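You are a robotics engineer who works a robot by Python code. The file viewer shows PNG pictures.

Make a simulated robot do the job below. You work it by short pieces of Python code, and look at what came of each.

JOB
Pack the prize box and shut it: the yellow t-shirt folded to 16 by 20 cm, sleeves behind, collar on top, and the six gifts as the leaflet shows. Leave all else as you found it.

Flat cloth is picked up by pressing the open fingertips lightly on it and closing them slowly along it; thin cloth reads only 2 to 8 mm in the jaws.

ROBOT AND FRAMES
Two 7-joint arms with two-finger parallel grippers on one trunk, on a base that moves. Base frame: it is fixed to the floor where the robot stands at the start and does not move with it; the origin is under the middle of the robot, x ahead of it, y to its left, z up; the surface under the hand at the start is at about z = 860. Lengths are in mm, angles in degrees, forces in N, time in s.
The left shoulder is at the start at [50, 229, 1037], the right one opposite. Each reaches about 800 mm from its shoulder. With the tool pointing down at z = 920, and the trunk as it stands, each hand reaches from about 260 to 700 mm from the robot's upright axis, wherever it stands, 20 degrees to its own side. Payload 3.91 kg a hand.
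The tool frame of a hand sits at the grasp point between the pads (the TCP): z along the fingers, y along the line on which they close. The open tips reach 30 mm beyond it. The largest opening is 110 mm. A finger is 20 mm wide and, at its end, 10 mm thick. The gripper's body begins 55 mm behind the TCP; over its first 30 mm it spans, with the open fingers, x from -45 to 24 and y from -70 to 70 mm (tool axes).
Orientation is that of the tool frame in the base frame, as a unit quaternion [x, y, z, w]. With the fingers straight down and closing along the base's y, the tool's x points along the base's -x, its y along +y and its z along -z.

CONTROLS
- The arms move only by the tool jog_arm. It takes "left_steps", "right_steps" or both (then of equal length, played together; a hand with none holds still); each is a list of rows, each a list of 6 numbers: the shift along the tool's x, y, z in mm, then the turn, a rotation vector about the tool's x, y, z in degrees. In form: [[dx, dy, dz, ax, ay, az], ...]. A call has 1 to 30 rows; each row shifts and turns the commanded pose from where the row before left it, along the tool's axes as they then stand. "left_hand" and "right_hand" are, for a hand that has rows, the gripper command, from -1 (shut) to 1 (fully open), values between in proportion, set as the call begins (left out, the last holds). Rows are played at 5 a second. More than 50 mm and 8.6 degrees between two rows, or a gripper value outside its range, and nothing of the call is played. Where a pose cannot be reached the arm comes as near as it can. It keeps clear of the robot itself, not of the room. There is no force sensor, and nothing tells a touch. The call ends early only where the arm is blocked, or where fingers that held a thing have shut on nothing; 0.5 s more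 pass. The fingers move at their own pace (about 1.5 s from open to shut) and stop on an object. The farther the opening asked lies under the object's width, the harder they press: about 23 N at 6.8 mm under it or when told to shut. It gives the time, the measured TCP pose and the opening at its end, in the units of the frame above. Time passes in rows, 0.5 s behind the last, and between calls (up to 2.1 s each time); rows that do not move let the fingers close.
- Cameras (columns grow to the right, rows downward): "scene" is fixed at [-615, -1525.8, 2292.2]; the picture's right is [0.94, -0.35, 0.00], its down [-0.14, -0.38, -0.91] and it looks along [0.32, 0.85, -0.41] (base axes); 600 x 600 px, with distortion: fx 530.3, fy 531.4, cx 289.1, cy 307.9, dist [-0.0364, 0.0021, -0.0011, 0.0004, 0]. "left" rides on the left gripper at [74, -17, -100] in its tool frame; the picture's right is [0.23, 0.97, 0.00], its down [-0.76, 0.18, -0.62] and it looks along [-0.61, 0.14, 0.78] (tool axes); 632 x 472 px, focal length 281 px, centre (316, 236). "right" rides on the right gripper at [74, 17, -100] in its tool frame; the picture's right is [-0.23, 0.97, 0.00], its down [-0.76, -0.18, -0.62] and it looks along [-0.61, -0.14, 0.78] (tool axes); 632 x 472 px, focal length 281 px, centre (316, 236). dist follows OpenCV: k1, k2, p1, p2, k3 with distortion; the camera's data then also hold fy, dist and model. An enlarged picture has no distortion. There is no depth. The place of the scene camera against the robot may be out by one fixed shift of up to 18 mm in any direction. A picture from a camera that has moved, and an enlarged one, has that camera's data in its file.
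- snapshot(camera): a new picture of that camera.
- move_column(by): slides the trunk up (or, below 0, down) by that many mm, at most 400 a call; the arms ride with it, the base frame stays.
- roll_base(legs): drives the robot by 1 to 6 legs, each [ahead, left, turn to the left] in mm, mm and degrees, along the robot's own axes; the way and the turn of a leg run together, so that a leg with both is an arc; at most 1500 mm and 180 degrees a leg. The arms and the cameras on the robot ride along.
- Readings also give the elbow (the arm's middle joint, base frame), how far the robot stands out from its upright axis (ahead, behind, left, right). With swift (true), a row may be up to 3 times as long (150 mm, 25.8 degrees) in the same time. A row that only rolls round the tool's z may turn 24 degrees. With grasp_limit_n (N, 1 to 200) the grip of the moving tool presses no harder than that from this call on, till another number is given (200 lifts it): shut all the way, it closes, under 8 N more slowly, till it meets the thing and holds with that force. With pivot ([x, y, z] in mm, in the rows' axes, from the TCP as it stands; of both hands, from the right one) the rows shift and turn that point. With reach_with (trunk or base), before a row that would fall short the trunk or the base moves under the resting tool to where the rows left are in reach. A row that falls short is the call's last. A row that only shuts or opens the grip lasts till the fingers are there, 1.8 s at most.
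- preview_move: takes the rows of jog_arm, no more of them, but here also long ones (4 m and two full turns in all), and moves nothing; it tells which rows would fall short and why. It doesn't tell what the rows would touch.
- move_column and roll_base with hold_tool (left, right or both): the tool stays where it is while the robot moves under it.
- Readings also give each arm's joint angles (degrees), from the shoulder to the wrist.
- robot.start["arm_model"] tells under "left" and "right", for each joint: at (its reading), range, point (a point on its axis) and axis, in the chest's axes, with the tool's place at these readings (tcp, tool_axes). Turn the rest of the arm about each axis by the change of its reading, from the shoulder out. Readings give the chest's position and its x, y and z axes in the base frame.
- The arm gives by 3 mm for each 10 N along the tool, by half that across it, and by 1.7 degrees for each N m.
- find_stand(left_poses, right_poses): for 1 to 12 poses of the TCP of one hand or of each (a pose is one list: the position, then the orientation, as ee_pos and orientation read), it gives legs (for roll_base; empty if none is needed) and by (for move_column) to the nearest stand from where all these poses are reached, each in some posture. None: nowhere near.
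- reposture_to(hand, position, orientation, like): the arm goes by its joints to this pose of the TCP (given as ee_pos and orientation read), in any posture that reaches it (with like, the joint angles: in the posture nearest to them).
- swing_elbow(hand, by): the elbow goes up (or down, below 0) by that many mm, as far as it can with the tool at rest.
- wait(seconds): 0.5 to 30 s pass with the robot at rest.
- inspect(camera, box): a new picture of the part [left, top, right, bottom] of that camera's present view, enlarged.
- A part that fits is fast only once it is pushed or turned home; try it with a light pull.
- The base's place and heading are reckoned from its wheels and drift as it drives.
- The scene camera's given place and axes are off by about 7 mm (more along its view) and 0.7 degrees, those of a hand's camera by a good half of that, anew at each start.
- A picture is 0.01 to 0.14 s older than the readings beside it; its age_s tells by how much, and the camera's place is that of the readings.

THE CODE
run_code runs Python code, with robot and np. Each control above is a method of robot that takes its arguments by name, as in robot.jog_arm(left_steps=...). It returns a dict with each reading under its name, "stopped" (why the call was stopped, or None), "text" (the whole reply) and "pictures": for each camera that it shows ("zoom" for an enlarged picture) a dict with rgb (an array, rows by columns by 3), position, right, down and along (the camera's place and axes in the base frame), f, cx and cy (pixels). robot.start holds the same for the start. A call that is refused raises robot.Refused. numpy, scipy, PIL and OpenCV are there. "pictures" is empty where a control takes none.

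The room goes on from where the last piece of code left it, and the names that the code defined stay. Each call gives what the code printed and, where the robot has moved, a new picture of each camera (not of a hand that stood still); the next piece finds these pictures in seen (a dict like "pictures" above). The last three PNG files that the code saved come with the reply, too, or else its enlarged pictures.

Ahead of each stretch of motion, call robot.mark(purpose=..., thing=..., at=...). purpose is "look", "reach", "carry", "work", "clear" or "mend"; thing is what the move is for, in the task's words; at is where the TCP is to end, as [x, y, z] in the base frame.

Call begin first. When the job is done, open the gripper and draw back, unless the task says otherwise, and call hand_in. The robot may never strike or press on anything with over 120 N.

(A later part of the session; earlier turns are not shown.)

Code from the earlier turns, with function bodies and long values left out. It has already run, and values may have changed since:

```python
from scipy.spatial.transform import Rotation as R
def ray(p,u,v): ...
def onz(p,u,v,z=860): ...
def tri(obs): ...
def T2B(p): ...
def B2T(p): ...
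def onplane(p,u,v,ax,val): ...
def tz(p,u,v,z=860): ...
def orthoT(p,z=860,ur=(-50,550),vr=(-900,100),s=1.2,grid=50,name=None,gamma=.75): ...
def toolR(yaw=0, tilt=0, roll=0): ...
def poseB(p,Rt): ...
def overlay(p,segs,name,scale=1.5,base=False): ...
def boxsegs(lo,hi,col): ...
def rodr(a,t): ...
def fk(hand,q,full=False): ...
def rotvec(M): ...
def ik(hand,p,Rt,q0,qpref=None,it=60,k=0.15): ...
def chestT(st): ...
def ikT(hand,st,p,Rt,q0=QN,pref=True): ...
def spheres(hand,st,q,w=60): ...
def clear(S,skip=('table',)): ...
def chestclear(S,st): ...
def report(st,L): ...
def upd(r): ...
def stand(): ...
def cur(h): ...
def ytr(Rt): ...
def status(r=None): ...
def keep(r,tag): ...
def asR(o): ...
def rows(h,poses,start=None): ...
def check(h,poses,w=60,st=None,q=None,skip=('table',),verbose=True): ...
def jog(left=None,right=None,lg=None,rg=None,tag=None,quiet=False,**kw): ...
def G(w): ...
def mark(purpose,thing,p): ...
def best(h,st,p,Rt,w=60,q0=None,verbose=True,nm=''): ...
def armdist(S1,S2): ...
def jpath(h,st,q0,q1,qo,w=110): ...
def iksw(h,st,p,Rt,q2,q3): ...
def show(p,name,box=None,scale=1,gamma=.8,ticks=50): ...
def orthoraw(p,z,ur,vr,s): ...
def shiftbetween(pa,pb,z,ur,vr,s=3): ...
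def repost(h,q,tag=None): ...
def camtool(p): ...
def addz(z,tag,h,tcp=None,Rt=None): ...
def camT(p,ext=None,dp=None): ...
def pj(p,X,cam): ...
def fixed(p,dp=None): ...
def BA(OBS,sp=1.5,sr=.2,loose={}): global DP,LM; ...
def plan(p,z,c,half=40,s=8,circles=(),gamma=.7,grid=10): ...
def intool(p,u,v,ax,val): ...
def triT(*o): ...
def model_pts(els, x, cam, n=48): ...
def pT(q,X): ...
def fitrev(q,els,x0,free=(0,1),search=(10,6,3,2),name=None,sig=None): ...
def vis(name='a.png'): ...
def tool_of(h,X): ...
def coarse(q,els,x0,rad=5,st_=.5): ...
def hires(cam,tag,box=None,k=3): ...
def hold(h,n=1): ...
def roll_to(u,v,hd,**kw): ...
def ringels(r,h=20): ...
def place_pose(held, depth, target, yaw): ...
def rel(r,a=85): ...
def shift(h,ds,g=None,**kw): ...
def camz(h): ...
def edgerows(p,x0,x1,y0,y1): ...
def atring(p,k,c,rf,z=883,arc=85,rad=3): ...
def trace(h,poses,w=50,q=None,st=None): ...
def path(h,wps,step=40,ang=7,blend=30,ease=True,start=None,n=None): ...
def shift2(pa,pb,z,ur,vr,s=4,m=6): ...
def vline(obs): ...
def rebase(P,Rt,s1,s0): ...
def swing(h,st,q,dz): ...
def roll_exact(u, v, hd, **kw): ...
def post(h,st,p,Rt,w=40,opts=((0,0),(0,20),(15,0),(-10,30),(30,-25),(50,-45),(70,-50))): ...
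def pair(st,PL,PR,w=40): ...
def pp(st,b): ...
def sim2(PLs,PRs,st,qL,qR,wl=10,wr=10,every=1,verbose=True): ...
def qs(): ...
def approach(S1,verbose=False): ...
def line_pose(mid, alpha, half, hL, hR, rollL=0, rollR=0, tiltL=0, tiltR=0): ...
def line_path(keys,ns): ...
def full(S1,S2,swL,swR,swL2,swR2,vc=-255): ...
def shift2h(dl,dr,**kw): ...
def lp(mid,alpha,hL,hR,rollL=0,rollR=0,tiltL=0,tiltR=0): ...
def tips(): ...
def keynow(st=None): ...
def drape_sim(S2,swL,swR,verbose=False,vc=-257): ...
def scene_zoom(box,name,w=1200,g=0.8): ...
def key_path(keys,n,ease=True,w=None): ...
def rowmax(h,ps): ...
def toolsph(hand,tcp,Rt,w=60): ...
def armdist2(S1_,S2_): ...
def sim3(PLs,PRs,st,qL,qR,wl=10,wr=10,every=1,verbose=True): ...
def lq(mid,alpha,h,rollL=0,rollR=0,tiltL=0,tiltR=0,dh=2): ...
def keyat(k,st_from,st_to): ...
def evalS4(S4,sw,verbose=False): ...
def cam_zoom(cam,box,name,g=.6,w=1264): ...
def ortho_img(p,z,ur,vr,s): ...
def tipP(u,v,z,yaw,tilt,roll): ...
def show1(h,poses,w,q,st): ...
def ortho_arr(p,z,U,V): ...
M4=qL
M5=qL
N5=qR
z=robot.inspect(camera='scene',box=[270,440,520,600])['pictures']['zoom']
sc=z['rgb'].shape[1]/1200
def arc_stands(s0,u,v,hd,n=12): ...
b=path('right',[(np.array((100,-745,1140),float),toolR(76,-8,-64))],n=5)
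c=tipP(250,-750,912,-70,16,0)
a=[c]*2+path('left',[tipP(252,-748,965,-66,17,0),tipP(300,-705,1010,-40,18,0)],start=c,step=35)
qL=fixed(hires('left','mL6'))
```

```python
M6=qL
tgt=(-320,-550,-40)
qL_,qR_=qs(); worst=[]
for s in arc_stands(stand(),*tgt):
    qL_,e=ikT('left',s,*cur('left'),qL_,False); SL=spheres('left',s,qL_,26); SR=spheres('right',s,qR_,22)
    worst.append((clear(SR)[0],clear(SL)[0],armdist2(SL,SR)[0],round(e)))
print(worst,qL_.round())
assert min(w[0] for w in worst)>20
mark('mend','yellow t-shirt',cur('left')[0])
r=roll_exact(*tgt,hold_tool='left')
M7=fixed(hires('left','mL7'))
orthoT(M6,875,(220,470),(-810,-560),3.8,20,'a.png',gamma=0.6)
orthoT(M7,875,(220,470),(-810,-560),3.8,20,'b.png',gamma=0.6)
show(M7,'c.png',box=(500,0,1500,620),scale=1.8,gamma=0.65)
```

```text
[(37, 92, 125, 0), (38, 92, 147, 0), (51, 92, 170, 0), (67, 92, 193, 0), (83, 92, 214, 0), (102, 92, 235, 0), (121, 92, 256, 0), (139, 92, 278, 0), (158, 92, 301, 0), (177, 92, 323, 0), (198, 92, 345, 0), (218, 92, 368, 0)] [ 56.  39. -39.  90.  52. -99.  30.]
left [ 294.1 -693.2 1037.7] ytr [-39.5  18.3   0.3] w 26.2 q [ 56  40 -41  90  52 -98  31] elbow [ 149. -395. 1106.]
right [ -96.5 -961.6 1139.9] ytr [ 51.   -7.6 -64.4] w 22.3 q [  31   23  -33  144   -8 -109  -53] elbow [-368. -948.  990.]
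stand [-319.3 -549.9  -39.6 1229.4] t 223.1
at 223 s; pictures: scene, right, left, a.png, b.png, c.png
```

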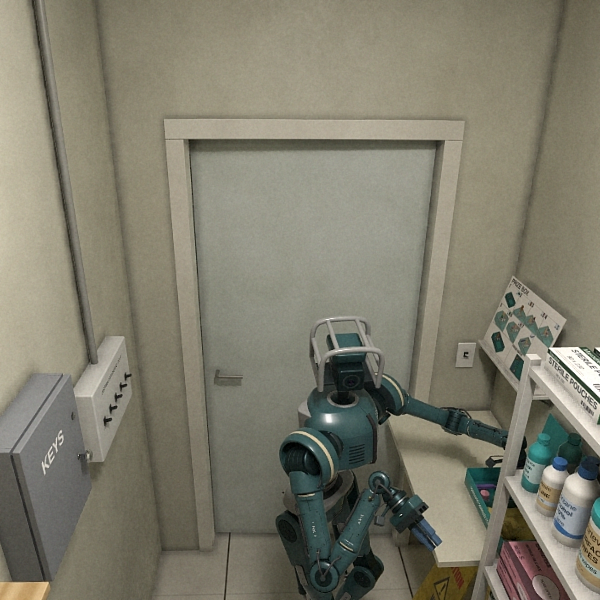

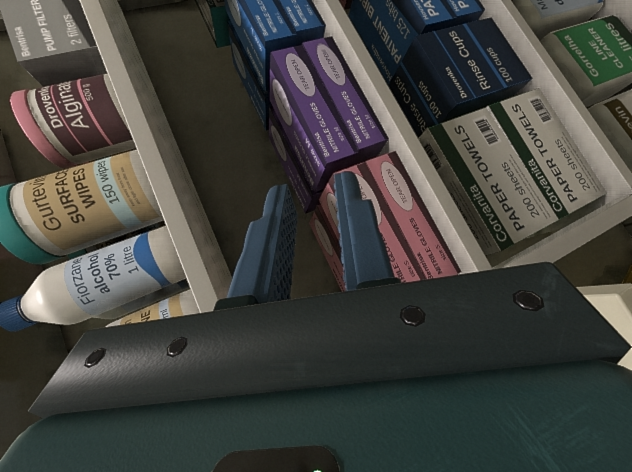

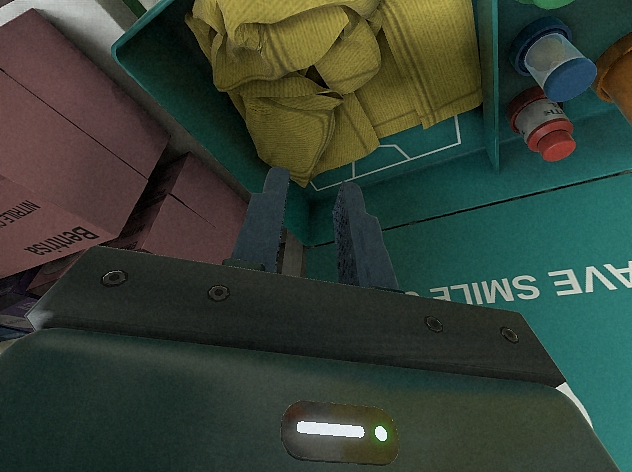

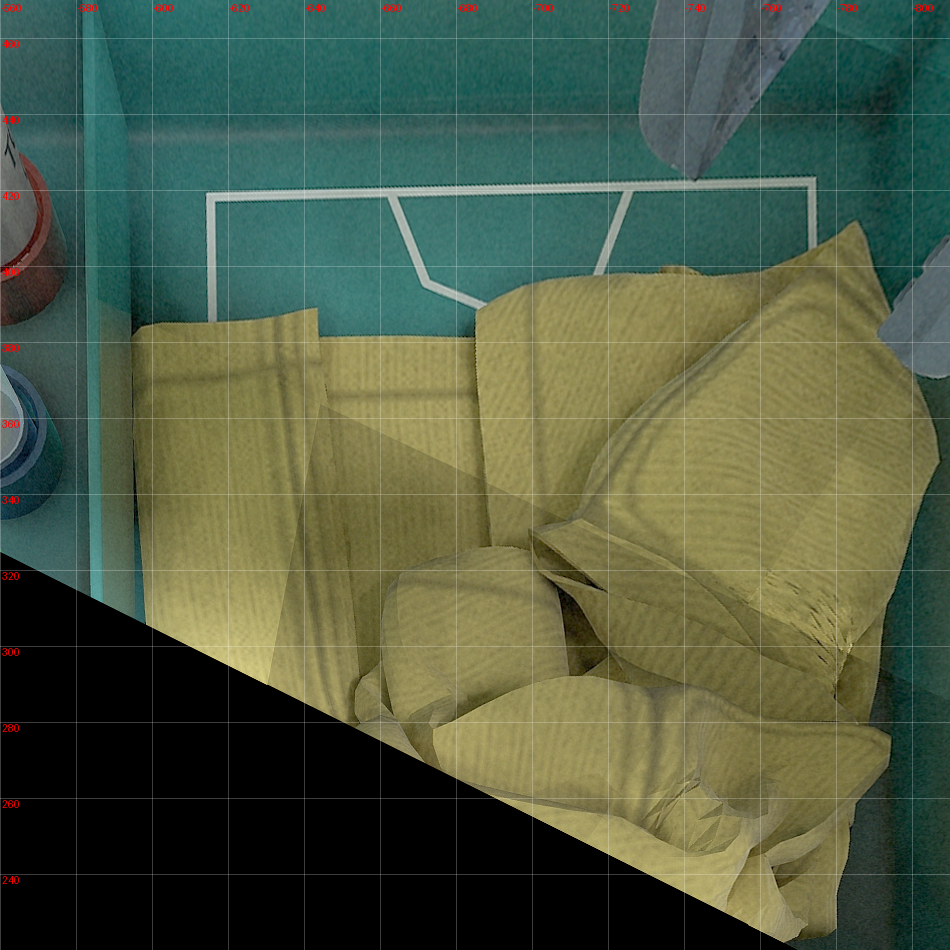

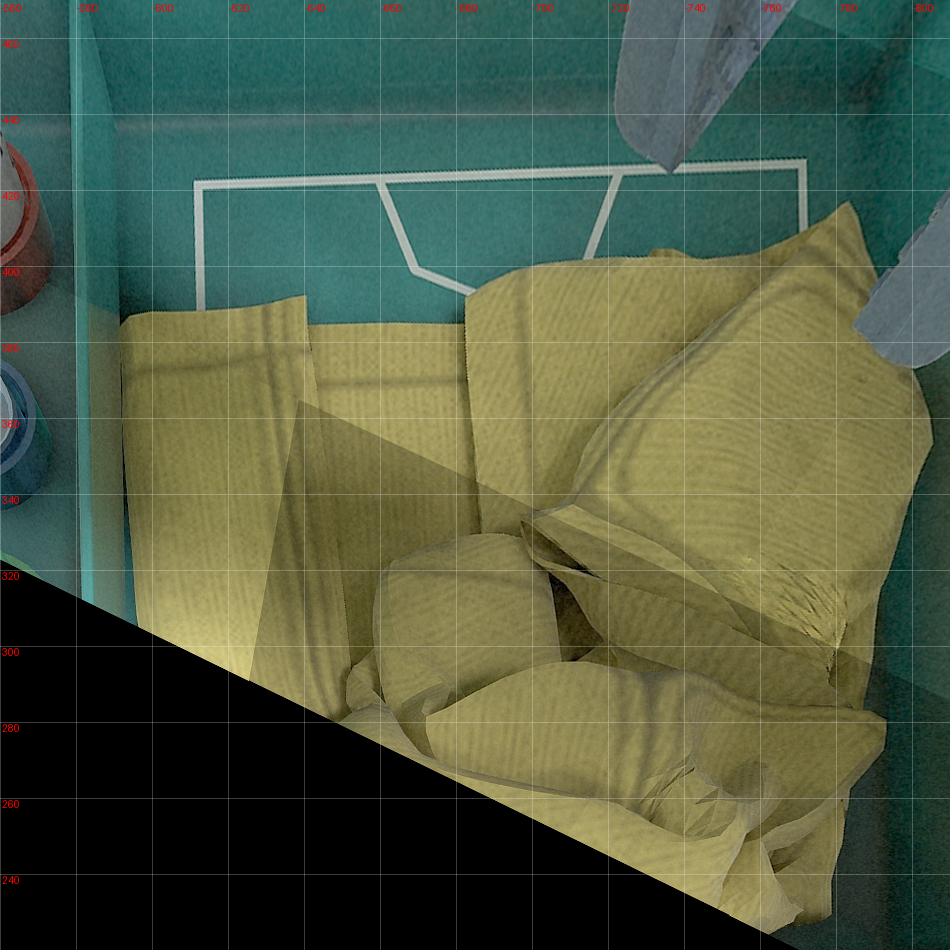

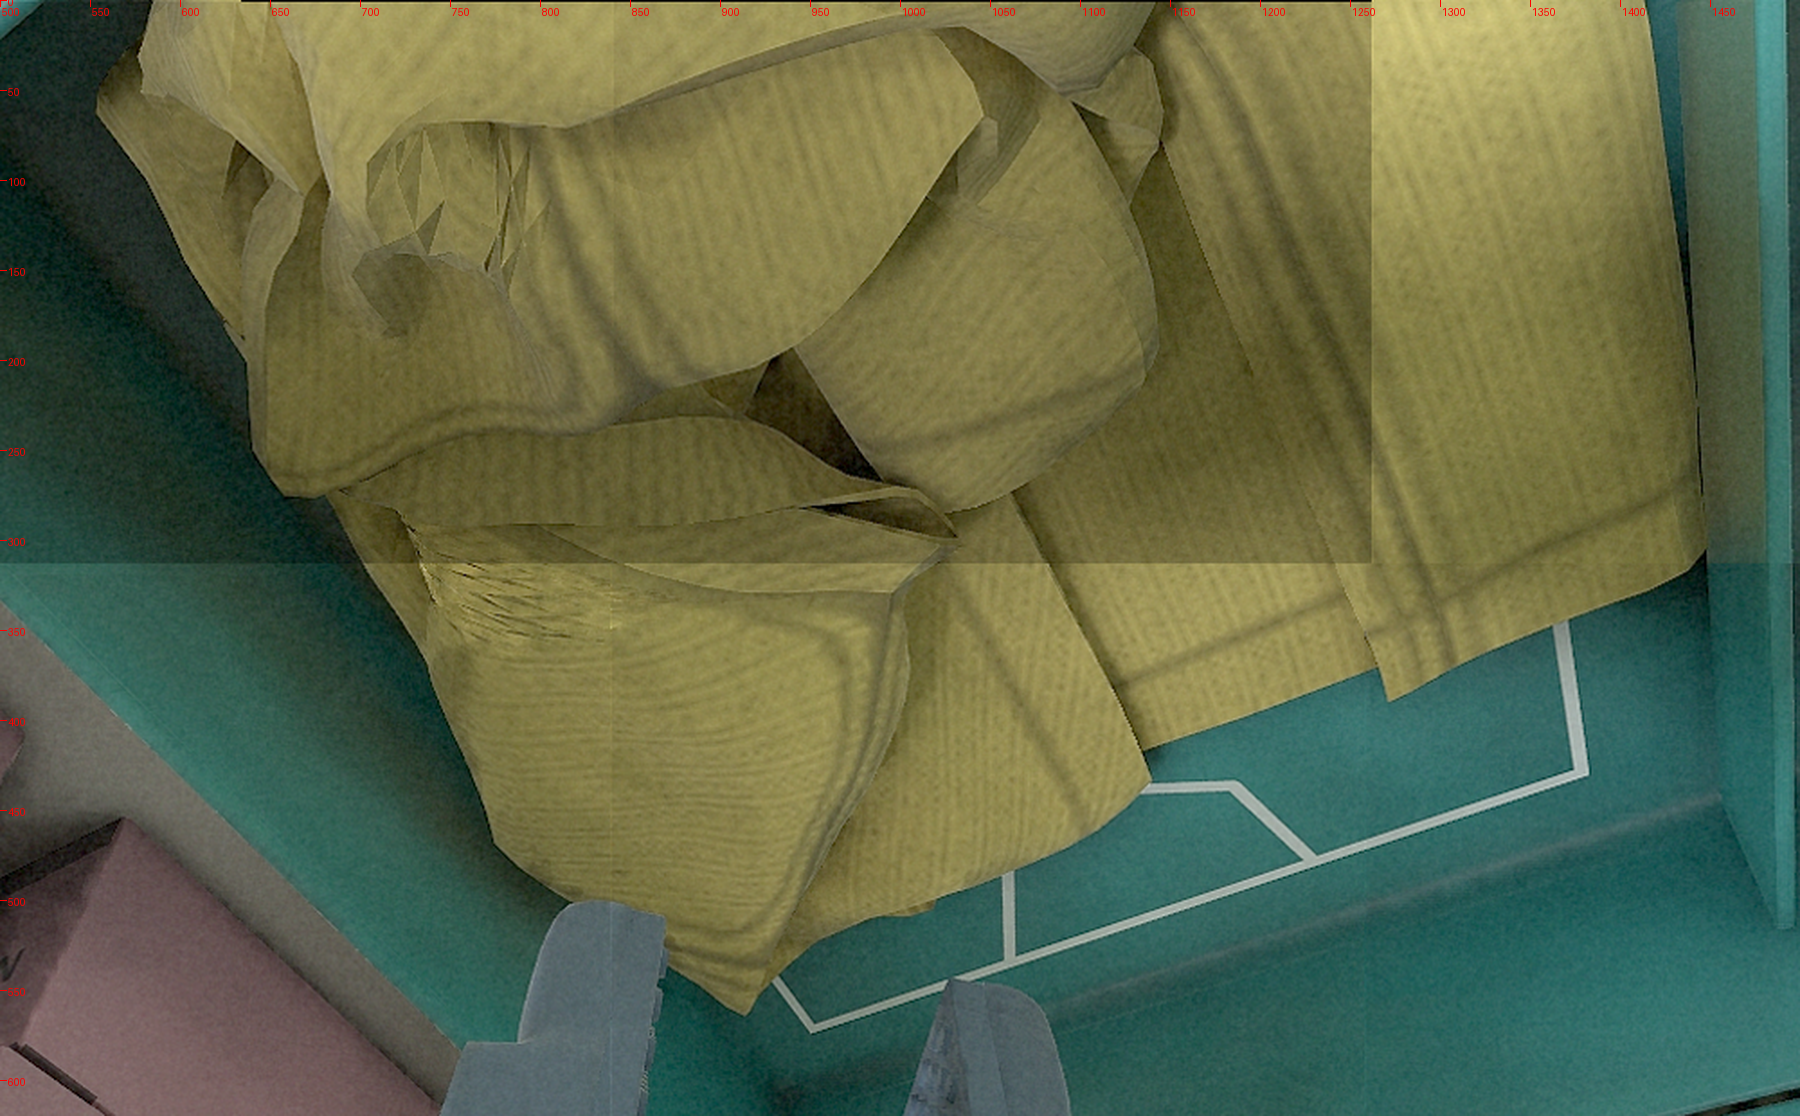

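```python
print('outline',onplane(M7,1382,430,2,866.5).round(1),onplane(M7,950,573,2,866.5).round(1))
show(N5,'a.png',box=(400,680,720,880),scale=4,gamma=0.6,ticks=20)
print('outline L',triT((M7,1382,430),(M4,1504,253),(M5,1757,451),(N5,425,774)))
print('flap corner',triT((M7,1271,389),(M4,1362,217),(M5,1611,437),(N5,456,726)))
print('flap fold end',triT((M7,1440,316),(M4,1588,147),(N5,483,830)))
print('cuff corner',triT((M7,1139,434),(M5,1431,494),(M6,1146,424)))
```

```text
outline [ 430.3 -609.9  866.5] [ 435.9 -776.6  866.5]
outline L (array([ 414.6, -612.3,  880.8]), array([2. , 0.4, 5.2, 3.5]))
flap corner (array([ 378.8, -640.9,  888.7]), array([2. , 0.6, 4.7, 2.7]))
flap fold end (array([ 369.8, -597.2,  895.3]), array([1.4, 1.3, 0.9]))
cuff corner (array([ 393.3, -684.8,  870.5]), array([2.5, 0.3, 2.3]))
at 223 s; pictures: a.png
```

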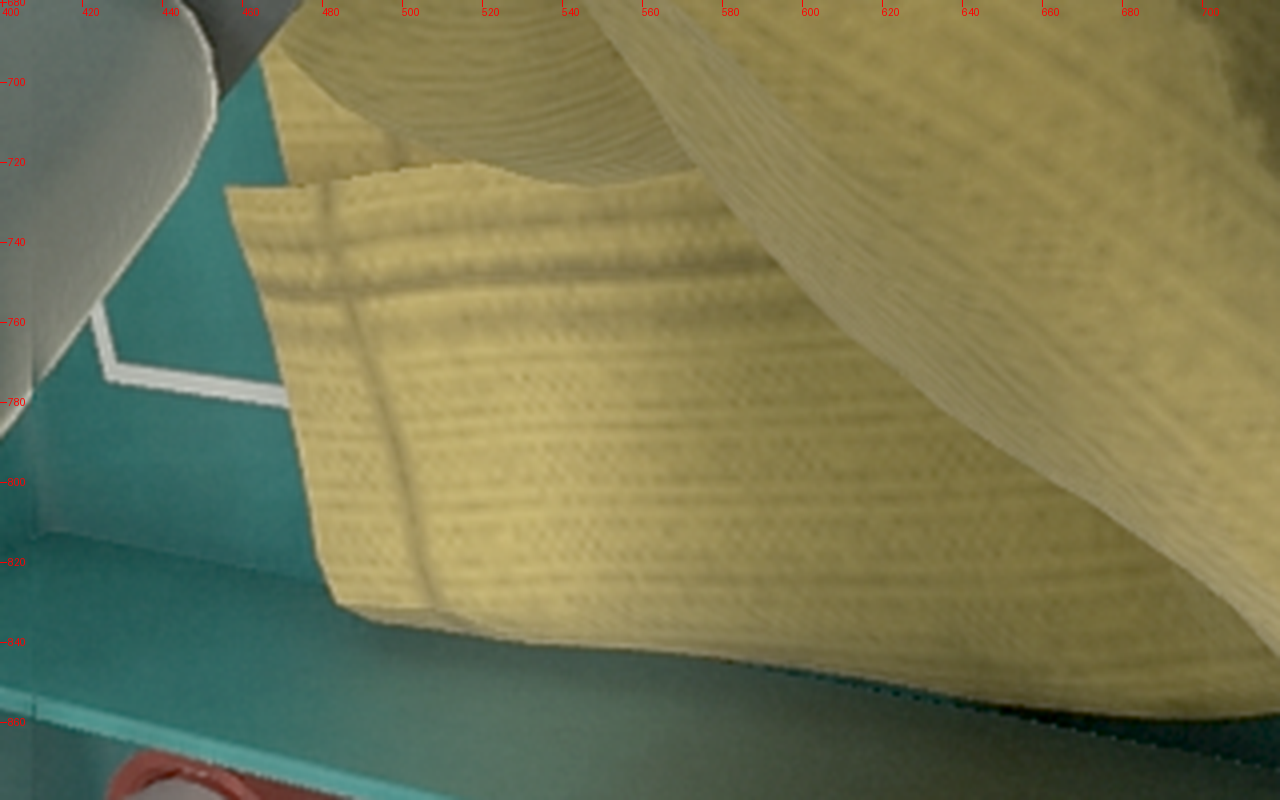

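```python
mark('mend','yellow t-shirt: left flap at the hem',[361,-610,920])
a=path('left',[tipP(355,-616,945,-12,12,0),tipP(366,-611,890,-5,10,0)],step=32,blend=30); print(len(a))
show1('left',a[::2]+a[-1:],4,qs()[0],stand())
r=jog(left=a,lg=G(0))
M8=fixed(hires('left','mL8')); show(M8,'a.png',scale=0.9,gamma=0.65)
```

```text
8
  l [ 308 -689 1001] [-36  18   0] [ 55  41 -40  90  52 -98  33] [ 149 -390 1104] (108, 'post', 13) 246 0
  l [ 332 -652  973] [-24  15   0] [ 52  43 -39  86  51 -97  39] [ 145 -375 1098] (71, 'gifts', 19) 251 0
  l [ 356 -618  935] [-11  12   0] [ 50  43 -38  79  49 -95  45] [ 140 -369 1090] (21, 'gifts', 19) 250 0
  l [ 364 -612  898] [-6 10  0] [ 48  41 -38  72  47 -92  47] [ 136 -376 1081] (7, 'gifts', 20) 243 0
  l [ 366 -611  890] [-5 10  0] [ 48  41 -38  71  47 -91  48] [ 135 -378 1079] (2, 'gifts', 20) 241 0
left [ 360.5 -610.7  918.9] ytr [-4.9 10.1  0.1] w 0.0 q [ 48  40 -38  71  46 -91  47] elbow [ 134. -379. 1077.]
right [ -96.6 -961.8 1139.9] ytr [ 51.   -7.6 -64.4] w 22.3 q [  31   23  -33  144   -8 -109  -53] elbow [-368. -948.  990.]
stand [-319.6 -550.1  -39.6 1229.4] t 225.0
at 225 s; pictures: scene, left, a.png
```

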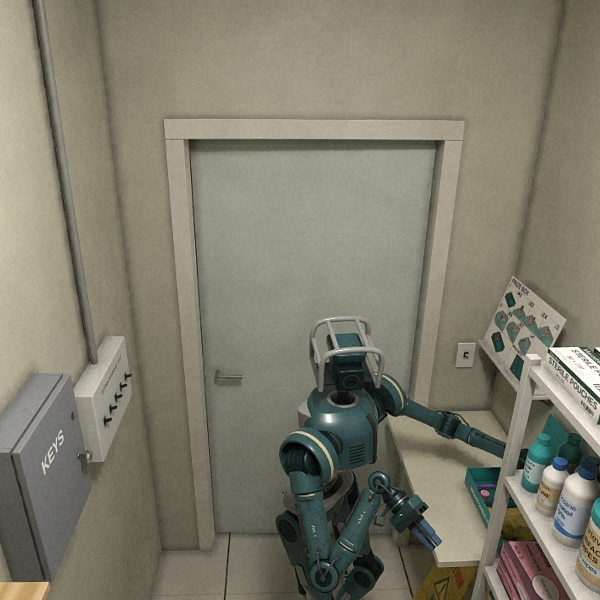

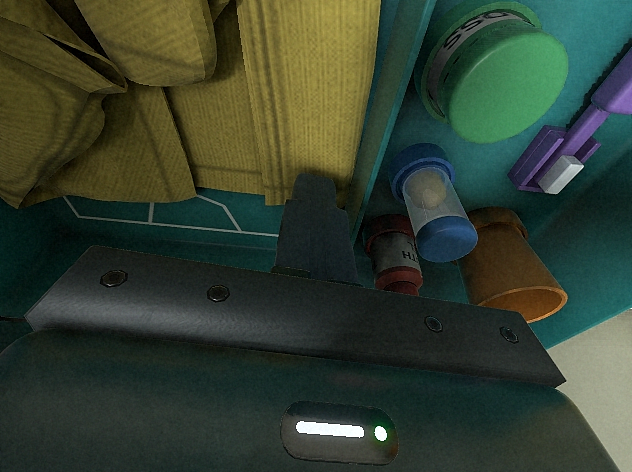

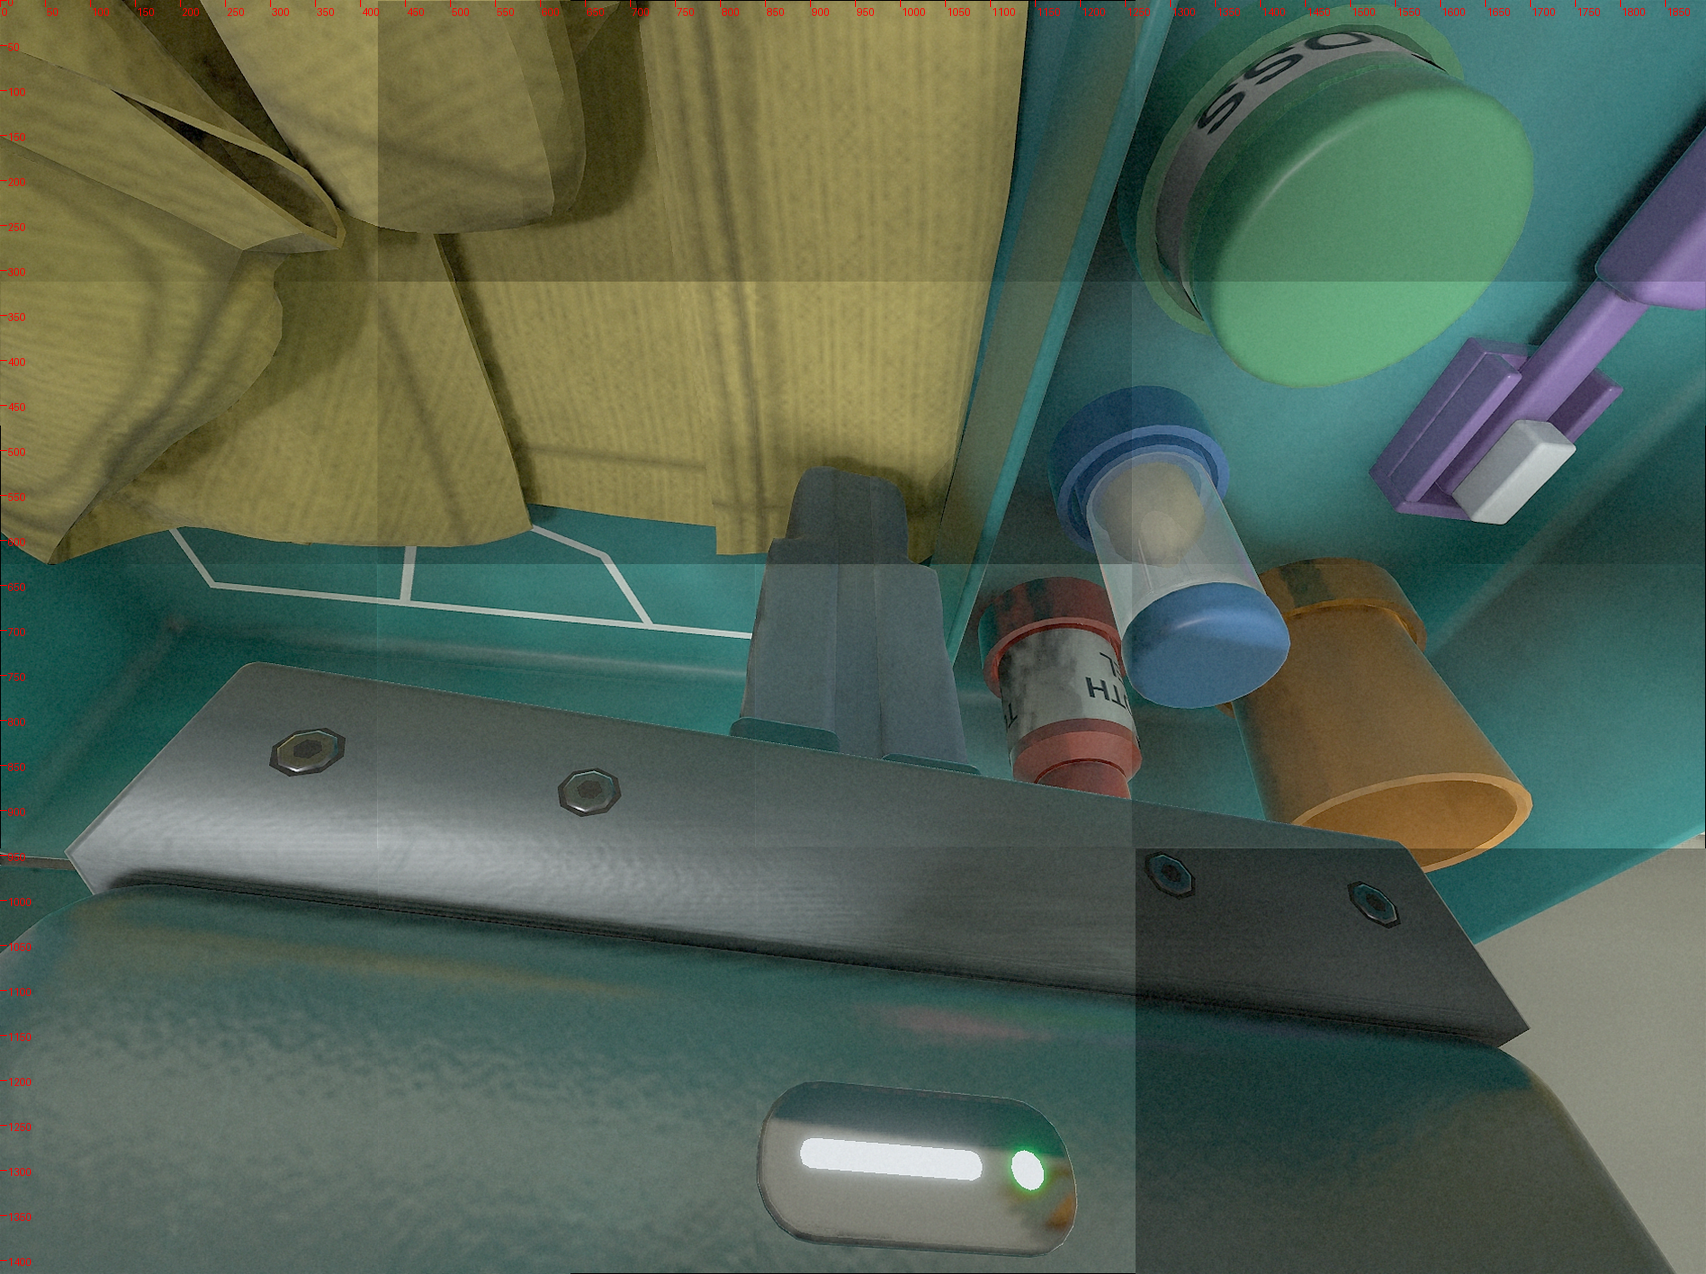

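```python
show(M8,'a.png',box=(180,480,1100,740),scale=2,gamma=0.6,ticks=20)
for z in (862,866.5,870,874):
    A=[onplane(M8,*px,2,z) for px in ((236,649),(450,670),(722,694))]
    B=[onplane(M7,*px,2,z) for px in ((952,571),(1062,533),(1229,477),(1378,427))]
    print(z,np.round(A[0],1),np.round(A[2],1),np.linalg.norm(A[2]-A[0]).round(1),'| M7',np.round(B[2],1),np.linalg.norm(B[3]-B[0]).round(1),np.linalg.norm(B[2]-B[0]).round(1))
print('V pt',triT((M7,1229,477),(M8,722,694)),'flap corner',triT((M7,1271,389),(M8,797,616)),'cuff',triT((M7,1139,434),(M8,592,583)))
print('seam x',triT((M7,1297,349),(M8,846,566)))
print('tip',onplane(M8,945,523,2,888))
```

```text
862 [ 441.5 -780.2  862. ] [ 436.5 -659.5  862. ] 120.8 | M7 [ 434.4 -660.5  862. ] 167.4 117.3
866.5 [ 436.1 -775.1  866.5] [ 431.2 -658.3  866.5] 117.0 | M7 [ 430.3 -660.2  866.5] 164.4 115.2
870 [ 431.8 -771.2  870. ] [ 427.1 -657.3  870. ] 114.0 | M7 [ 427.1 -659.9  870. ] 162.0 113.5
874 [ 427.  -766.7  874. ] [ 422.5 -656.1  874. ] 110.7 | M7 [ 423.4 -659.6  874. ] 159.3 111.6
V pt (array([ 435. , -659.9,  862.3]), array([0.9, 0.9])) flap corner (array([ 397.3, -639.8,  869.8]), array([1., 1.])) cuff (array([ 398.1, -683.8,  867.7]), array([0.2, 0.2]))
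seam x (array([ 397.3, -630.4,  852.8]), array([0.5, 0.5]))
tip [ 355.17 -611.69  888.  ]
at 225 s; pictures: a.png
```

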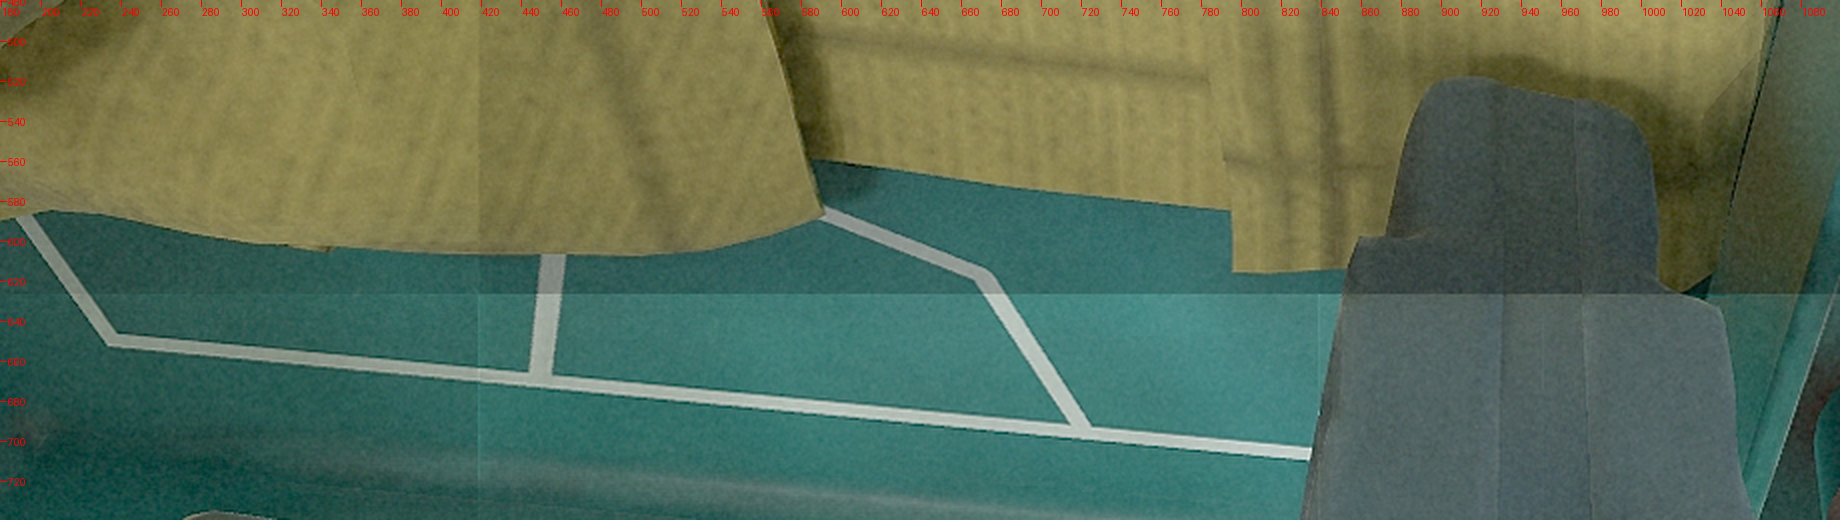

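```python
a=[tipP(367,-610.5,885,-5,10,0),tipP(368,-610.5,881.5,-5,10,0),tipP(368,-614,881,-5,10,0),tipP(368,-619,880.5,-5,10,0),tipP(368,-625,880,-5,10,0)]
r=jog(left=a)
M9=fixed(hires('left','mL9')); show(M9,'a.png',box=(300,0,1400,800),scale=1.4,gamma=0.65)
orthoT(M9,878,(280,450),(-720,-570),5,10,'b.png',gamma=0.6)
orthoT(M8,878,(280,450),(-720,-570),5,10,'c.png',gamma=0.6)
```

```text
left [ 362.6 -625.   910.2] ytr [-5.  10.1  0.1] w 0.0 q [ 49  38 -38  68  45 -90  47] elbow [ 135. -395. 1075.]
right [ -96.7 -961.9 1139.9] ytr [ 51.   -7.6 -64.4] w 22.3 q [  31   23  -33  144   -8 -109  -53] elbow [-368. -948.  990.]
stand [-319.6 -550.2  -39.6 1229.4] t 226.5
at 226 s; pictures: scene, left, a.png, b.png, c.png
```

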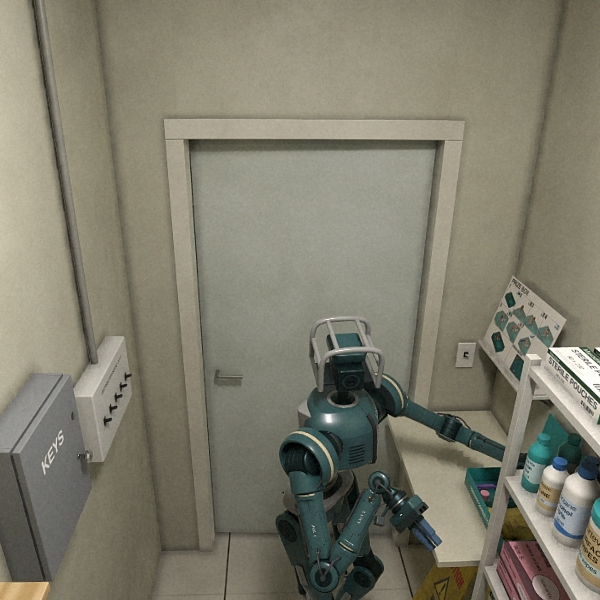

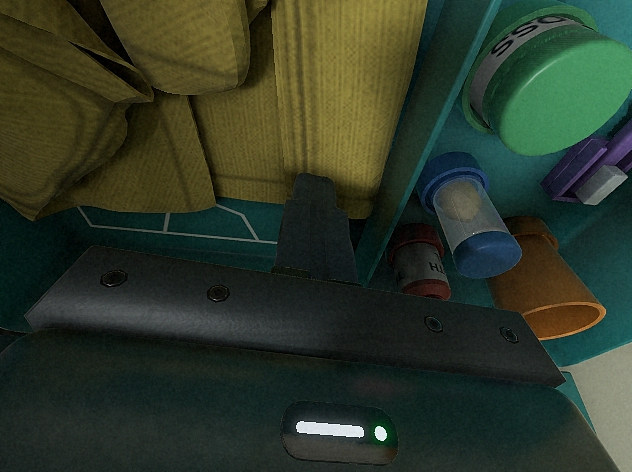

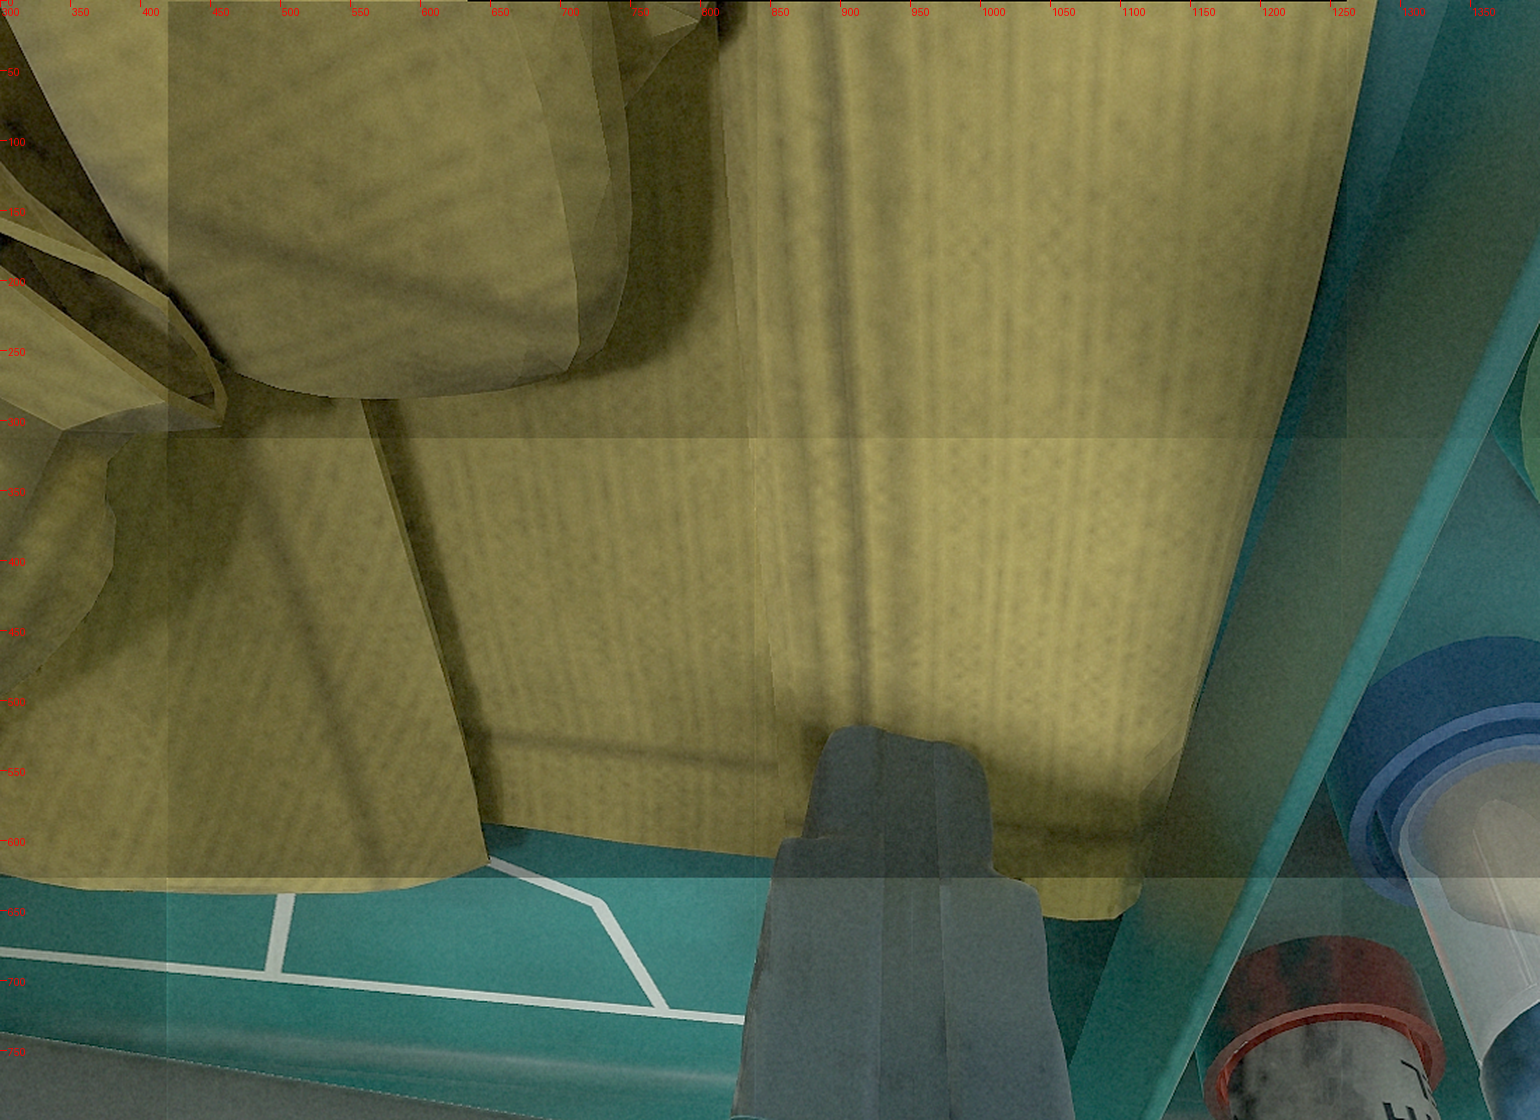

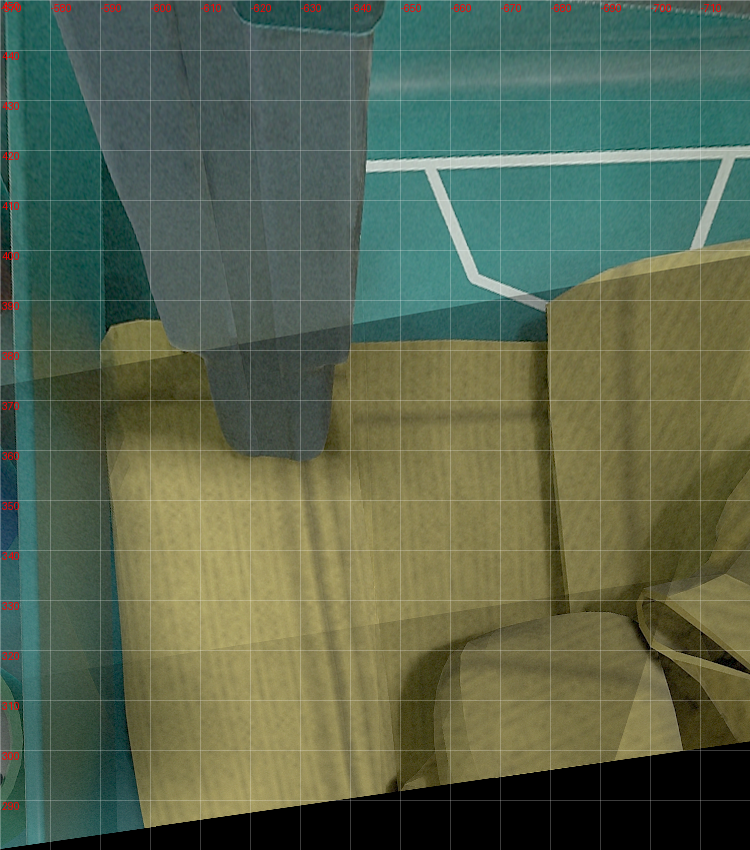

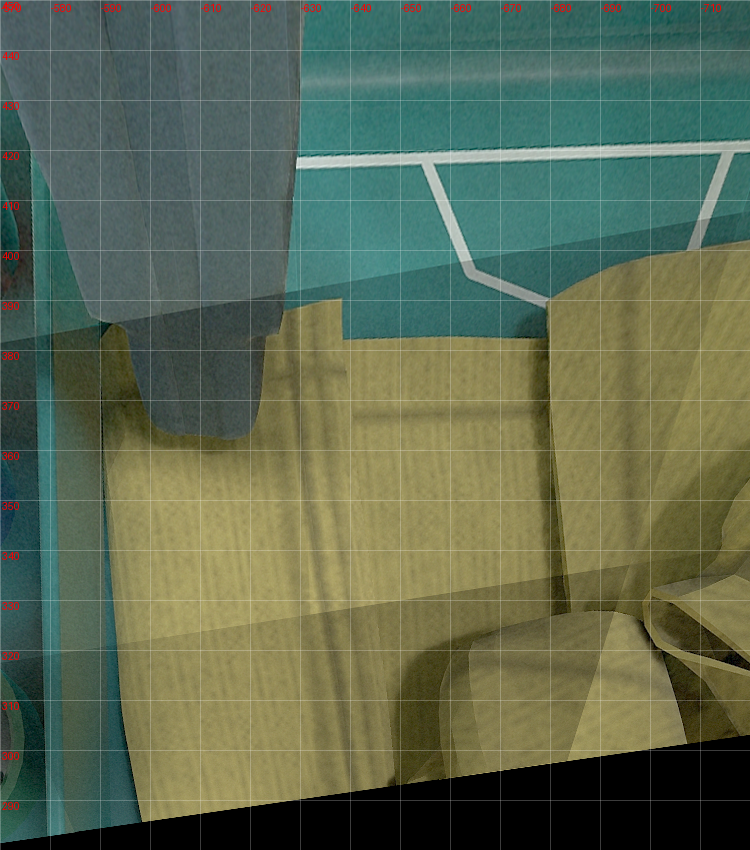

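```python
import cv2
def sweep(p1,p2,uc,vc,du=8,dv=6,zs=np.arange(855,900,.5)):
    U,V=np.meshgrid(np.arange(uc-du,uc+du,.25),np.arange(vc-dv,vc+dv,.25),indexing='ij'); s=[]
    for z in zs:
        A=[ortho_arr(p,z,U,V).astype('f4').mean(2) for p in (p1,p2)]
        A=[cv2.GaussianBlur(x,(0,0),1.2)-cv2.GaussianBlur(x,(0,0),7) for x in A]
        A=[(x-x.mean())/x.std() for x in A]; s.append((A[0]*A[1]).mean())
    i=int(np.argmax(s)); return float(zs[i]),round(float(s[i]),2)
print('floor',sweep(M8,M9,408,-660),sweep(M8,M9,408,-711))
for v in (-598,-606,-614,-622,-630,-636,-650,-665,-690,-700,-715):
    print(v,[sweep(M8,M9,u,v,8,5) for u in ((345,310) if v>-680 else (380,360))])
```

```text
floor (876.0, 0.99) (872.0, 0.85)
-598 [(877.0, 0.78), (873.0, 0.92)]
-606 [(877.5, 0.82), (877.5, 0.78)]
-614 [(876.5, 0.83), (878.0, 0.83)]
-622 [(876.5, 0.85), (876.5, 0.86)]
-630 [(877.5, 0.95), (877.5, 0.93)]
-636 [(877.5, 0.96), (878.0, 0.97)]
-650 [(873.5, 0.81), (876.5, 0.83)]
-665 [(874.0, 0.81), (890.0, 0.88)]
-690 [(883.5, 0.87), (879.0, 0.87)]
-700 [(879.5, 0.75), (874.0, 0.74)]
-715 [(893.0, 0.65), (890.0, 0.83)]
at 226 s; pictures: none, as the robot has not moved
```

```python
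a=[tipP(370,-616,882,-5,10,0),tipP(372,-610,881,-5,10,0),tipP(372,-610,878,-5,10,0),tipP(372,-613,877.8,-5,10,0),tipP(372,-618,877.7,-5,10,0),tipP(372,-623,877.6,-5,10,0)]
r=jog(left=a)
p,Rt=cur('left'); print((p+30*Rt[:,2]).round(1))
M10=fixed(hires('left','mL10')); show(M10,'a.png',box=(300,0,1400,800),scale=1.2,gamma=0.65)
orthoT(M10,877,(280,450),(-720,-570),5,10,'b.png',gamma=0.6)
```

```text
left [ 367.5 -621.9  907.3] ytr [-5.1  9.7 -0.4] w 0.0 q [ 49  38 -38  66  45 -89  46] elbow [ 135. -396. 1075.]
right [ -96.7 -962.  1139.9] ytr [ 51.   -7.6 -64.4] w 22.3 q [  31   23  -33  144   -8 -109  -53] elbow [-368. -948.  990.]
stand [-319.6 -550.2  -39.6 1229.4] t 227.9
[ 372.5 -622.6  877.7]
at 228 s; pictures: scene, left, a.png, b.png
```

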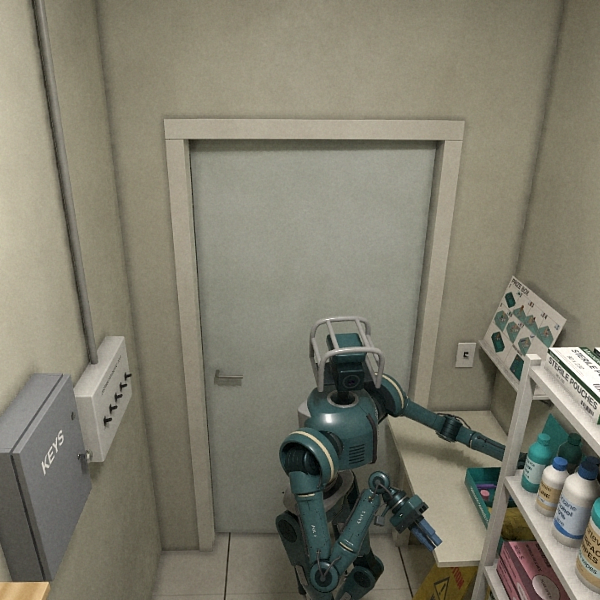

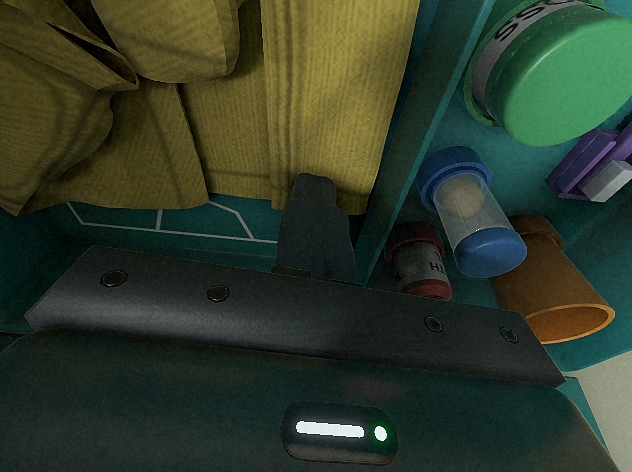

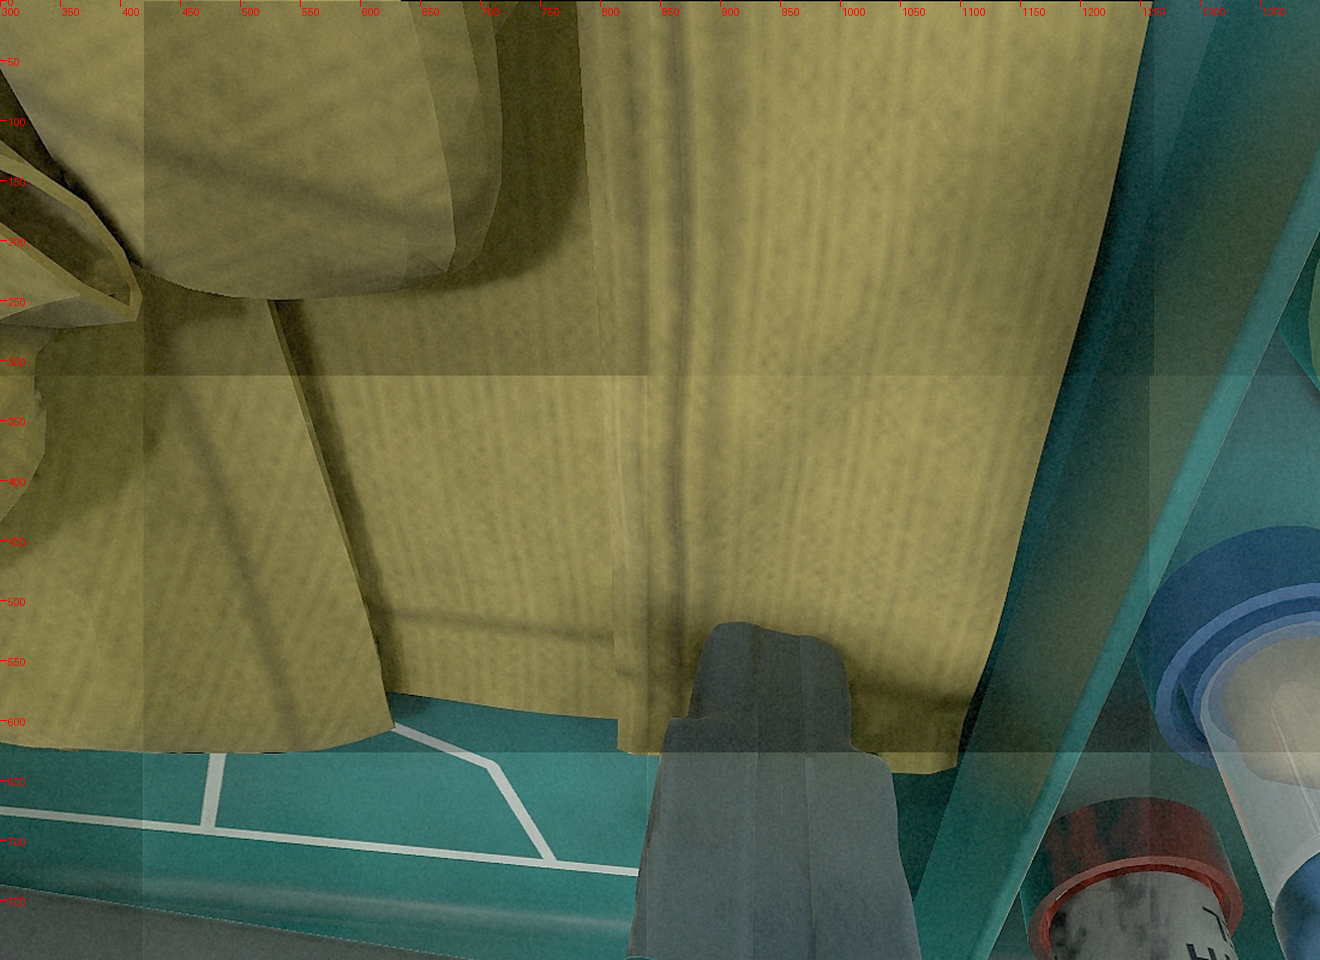

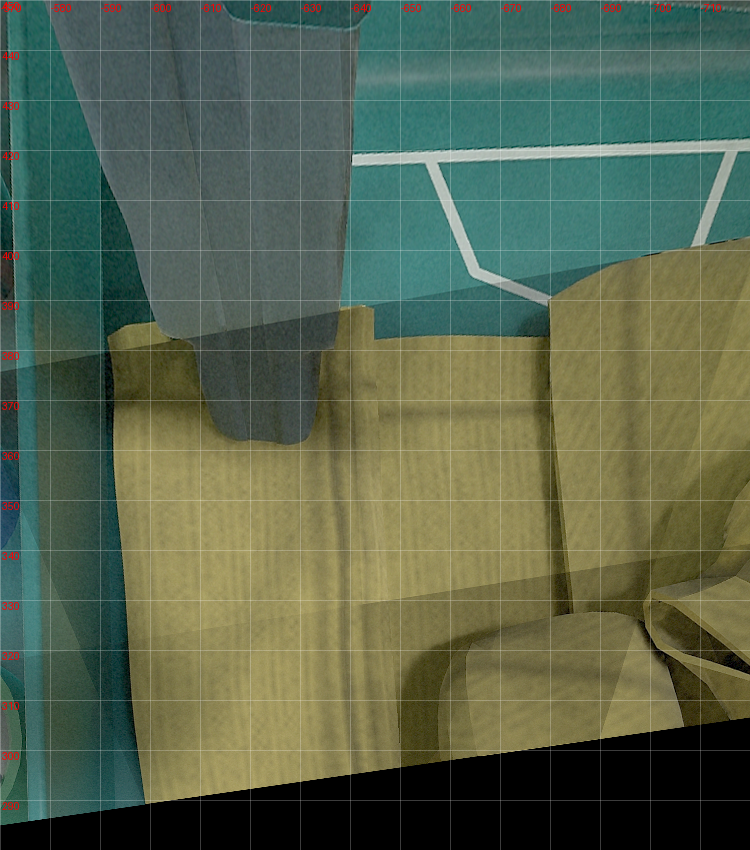

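```python
a=[tipP(372,v,z,-5,10,0) for v,z in ((-626,877.5),(-630.5,877.4),(-635,877.3),(-639.5,877.2),(-644,877.2),(-647,877.2))]
r=jog(left=a)
p,Rt=cur('left'); print((p+30*Rt[:,2]).round(1))
M11=fixed(hires('left','mL11')); show(M11,'a.png',box=(300,0,1500,800),scale=1.2,gamma=0.65)
orthoT(M11,877,(280,450),(-790,-570),5,10,'b.png',gamma=0.6)
```

```text
left [ 365.9 -647.2  906.6] ytr [-5.  10.1  0.3] w 0.0 q [ 52  34 -40  62  43 -89  46] elbow [ 135. -419. 1077.]
right [ -96.7 -961.9 1139.9] ytr [ 51.   -7.6 -64.4] w 22.3 q [  31   23  -33  144   -8 -109  -53] elbow [-368. -948.  990.]
stand [-319.7 -550.2  -39.6 1229.4] t 229.4
[ 371.2 -647.6  877.1]
at 229 s; pictures: scene, left, a.png, b.png
```

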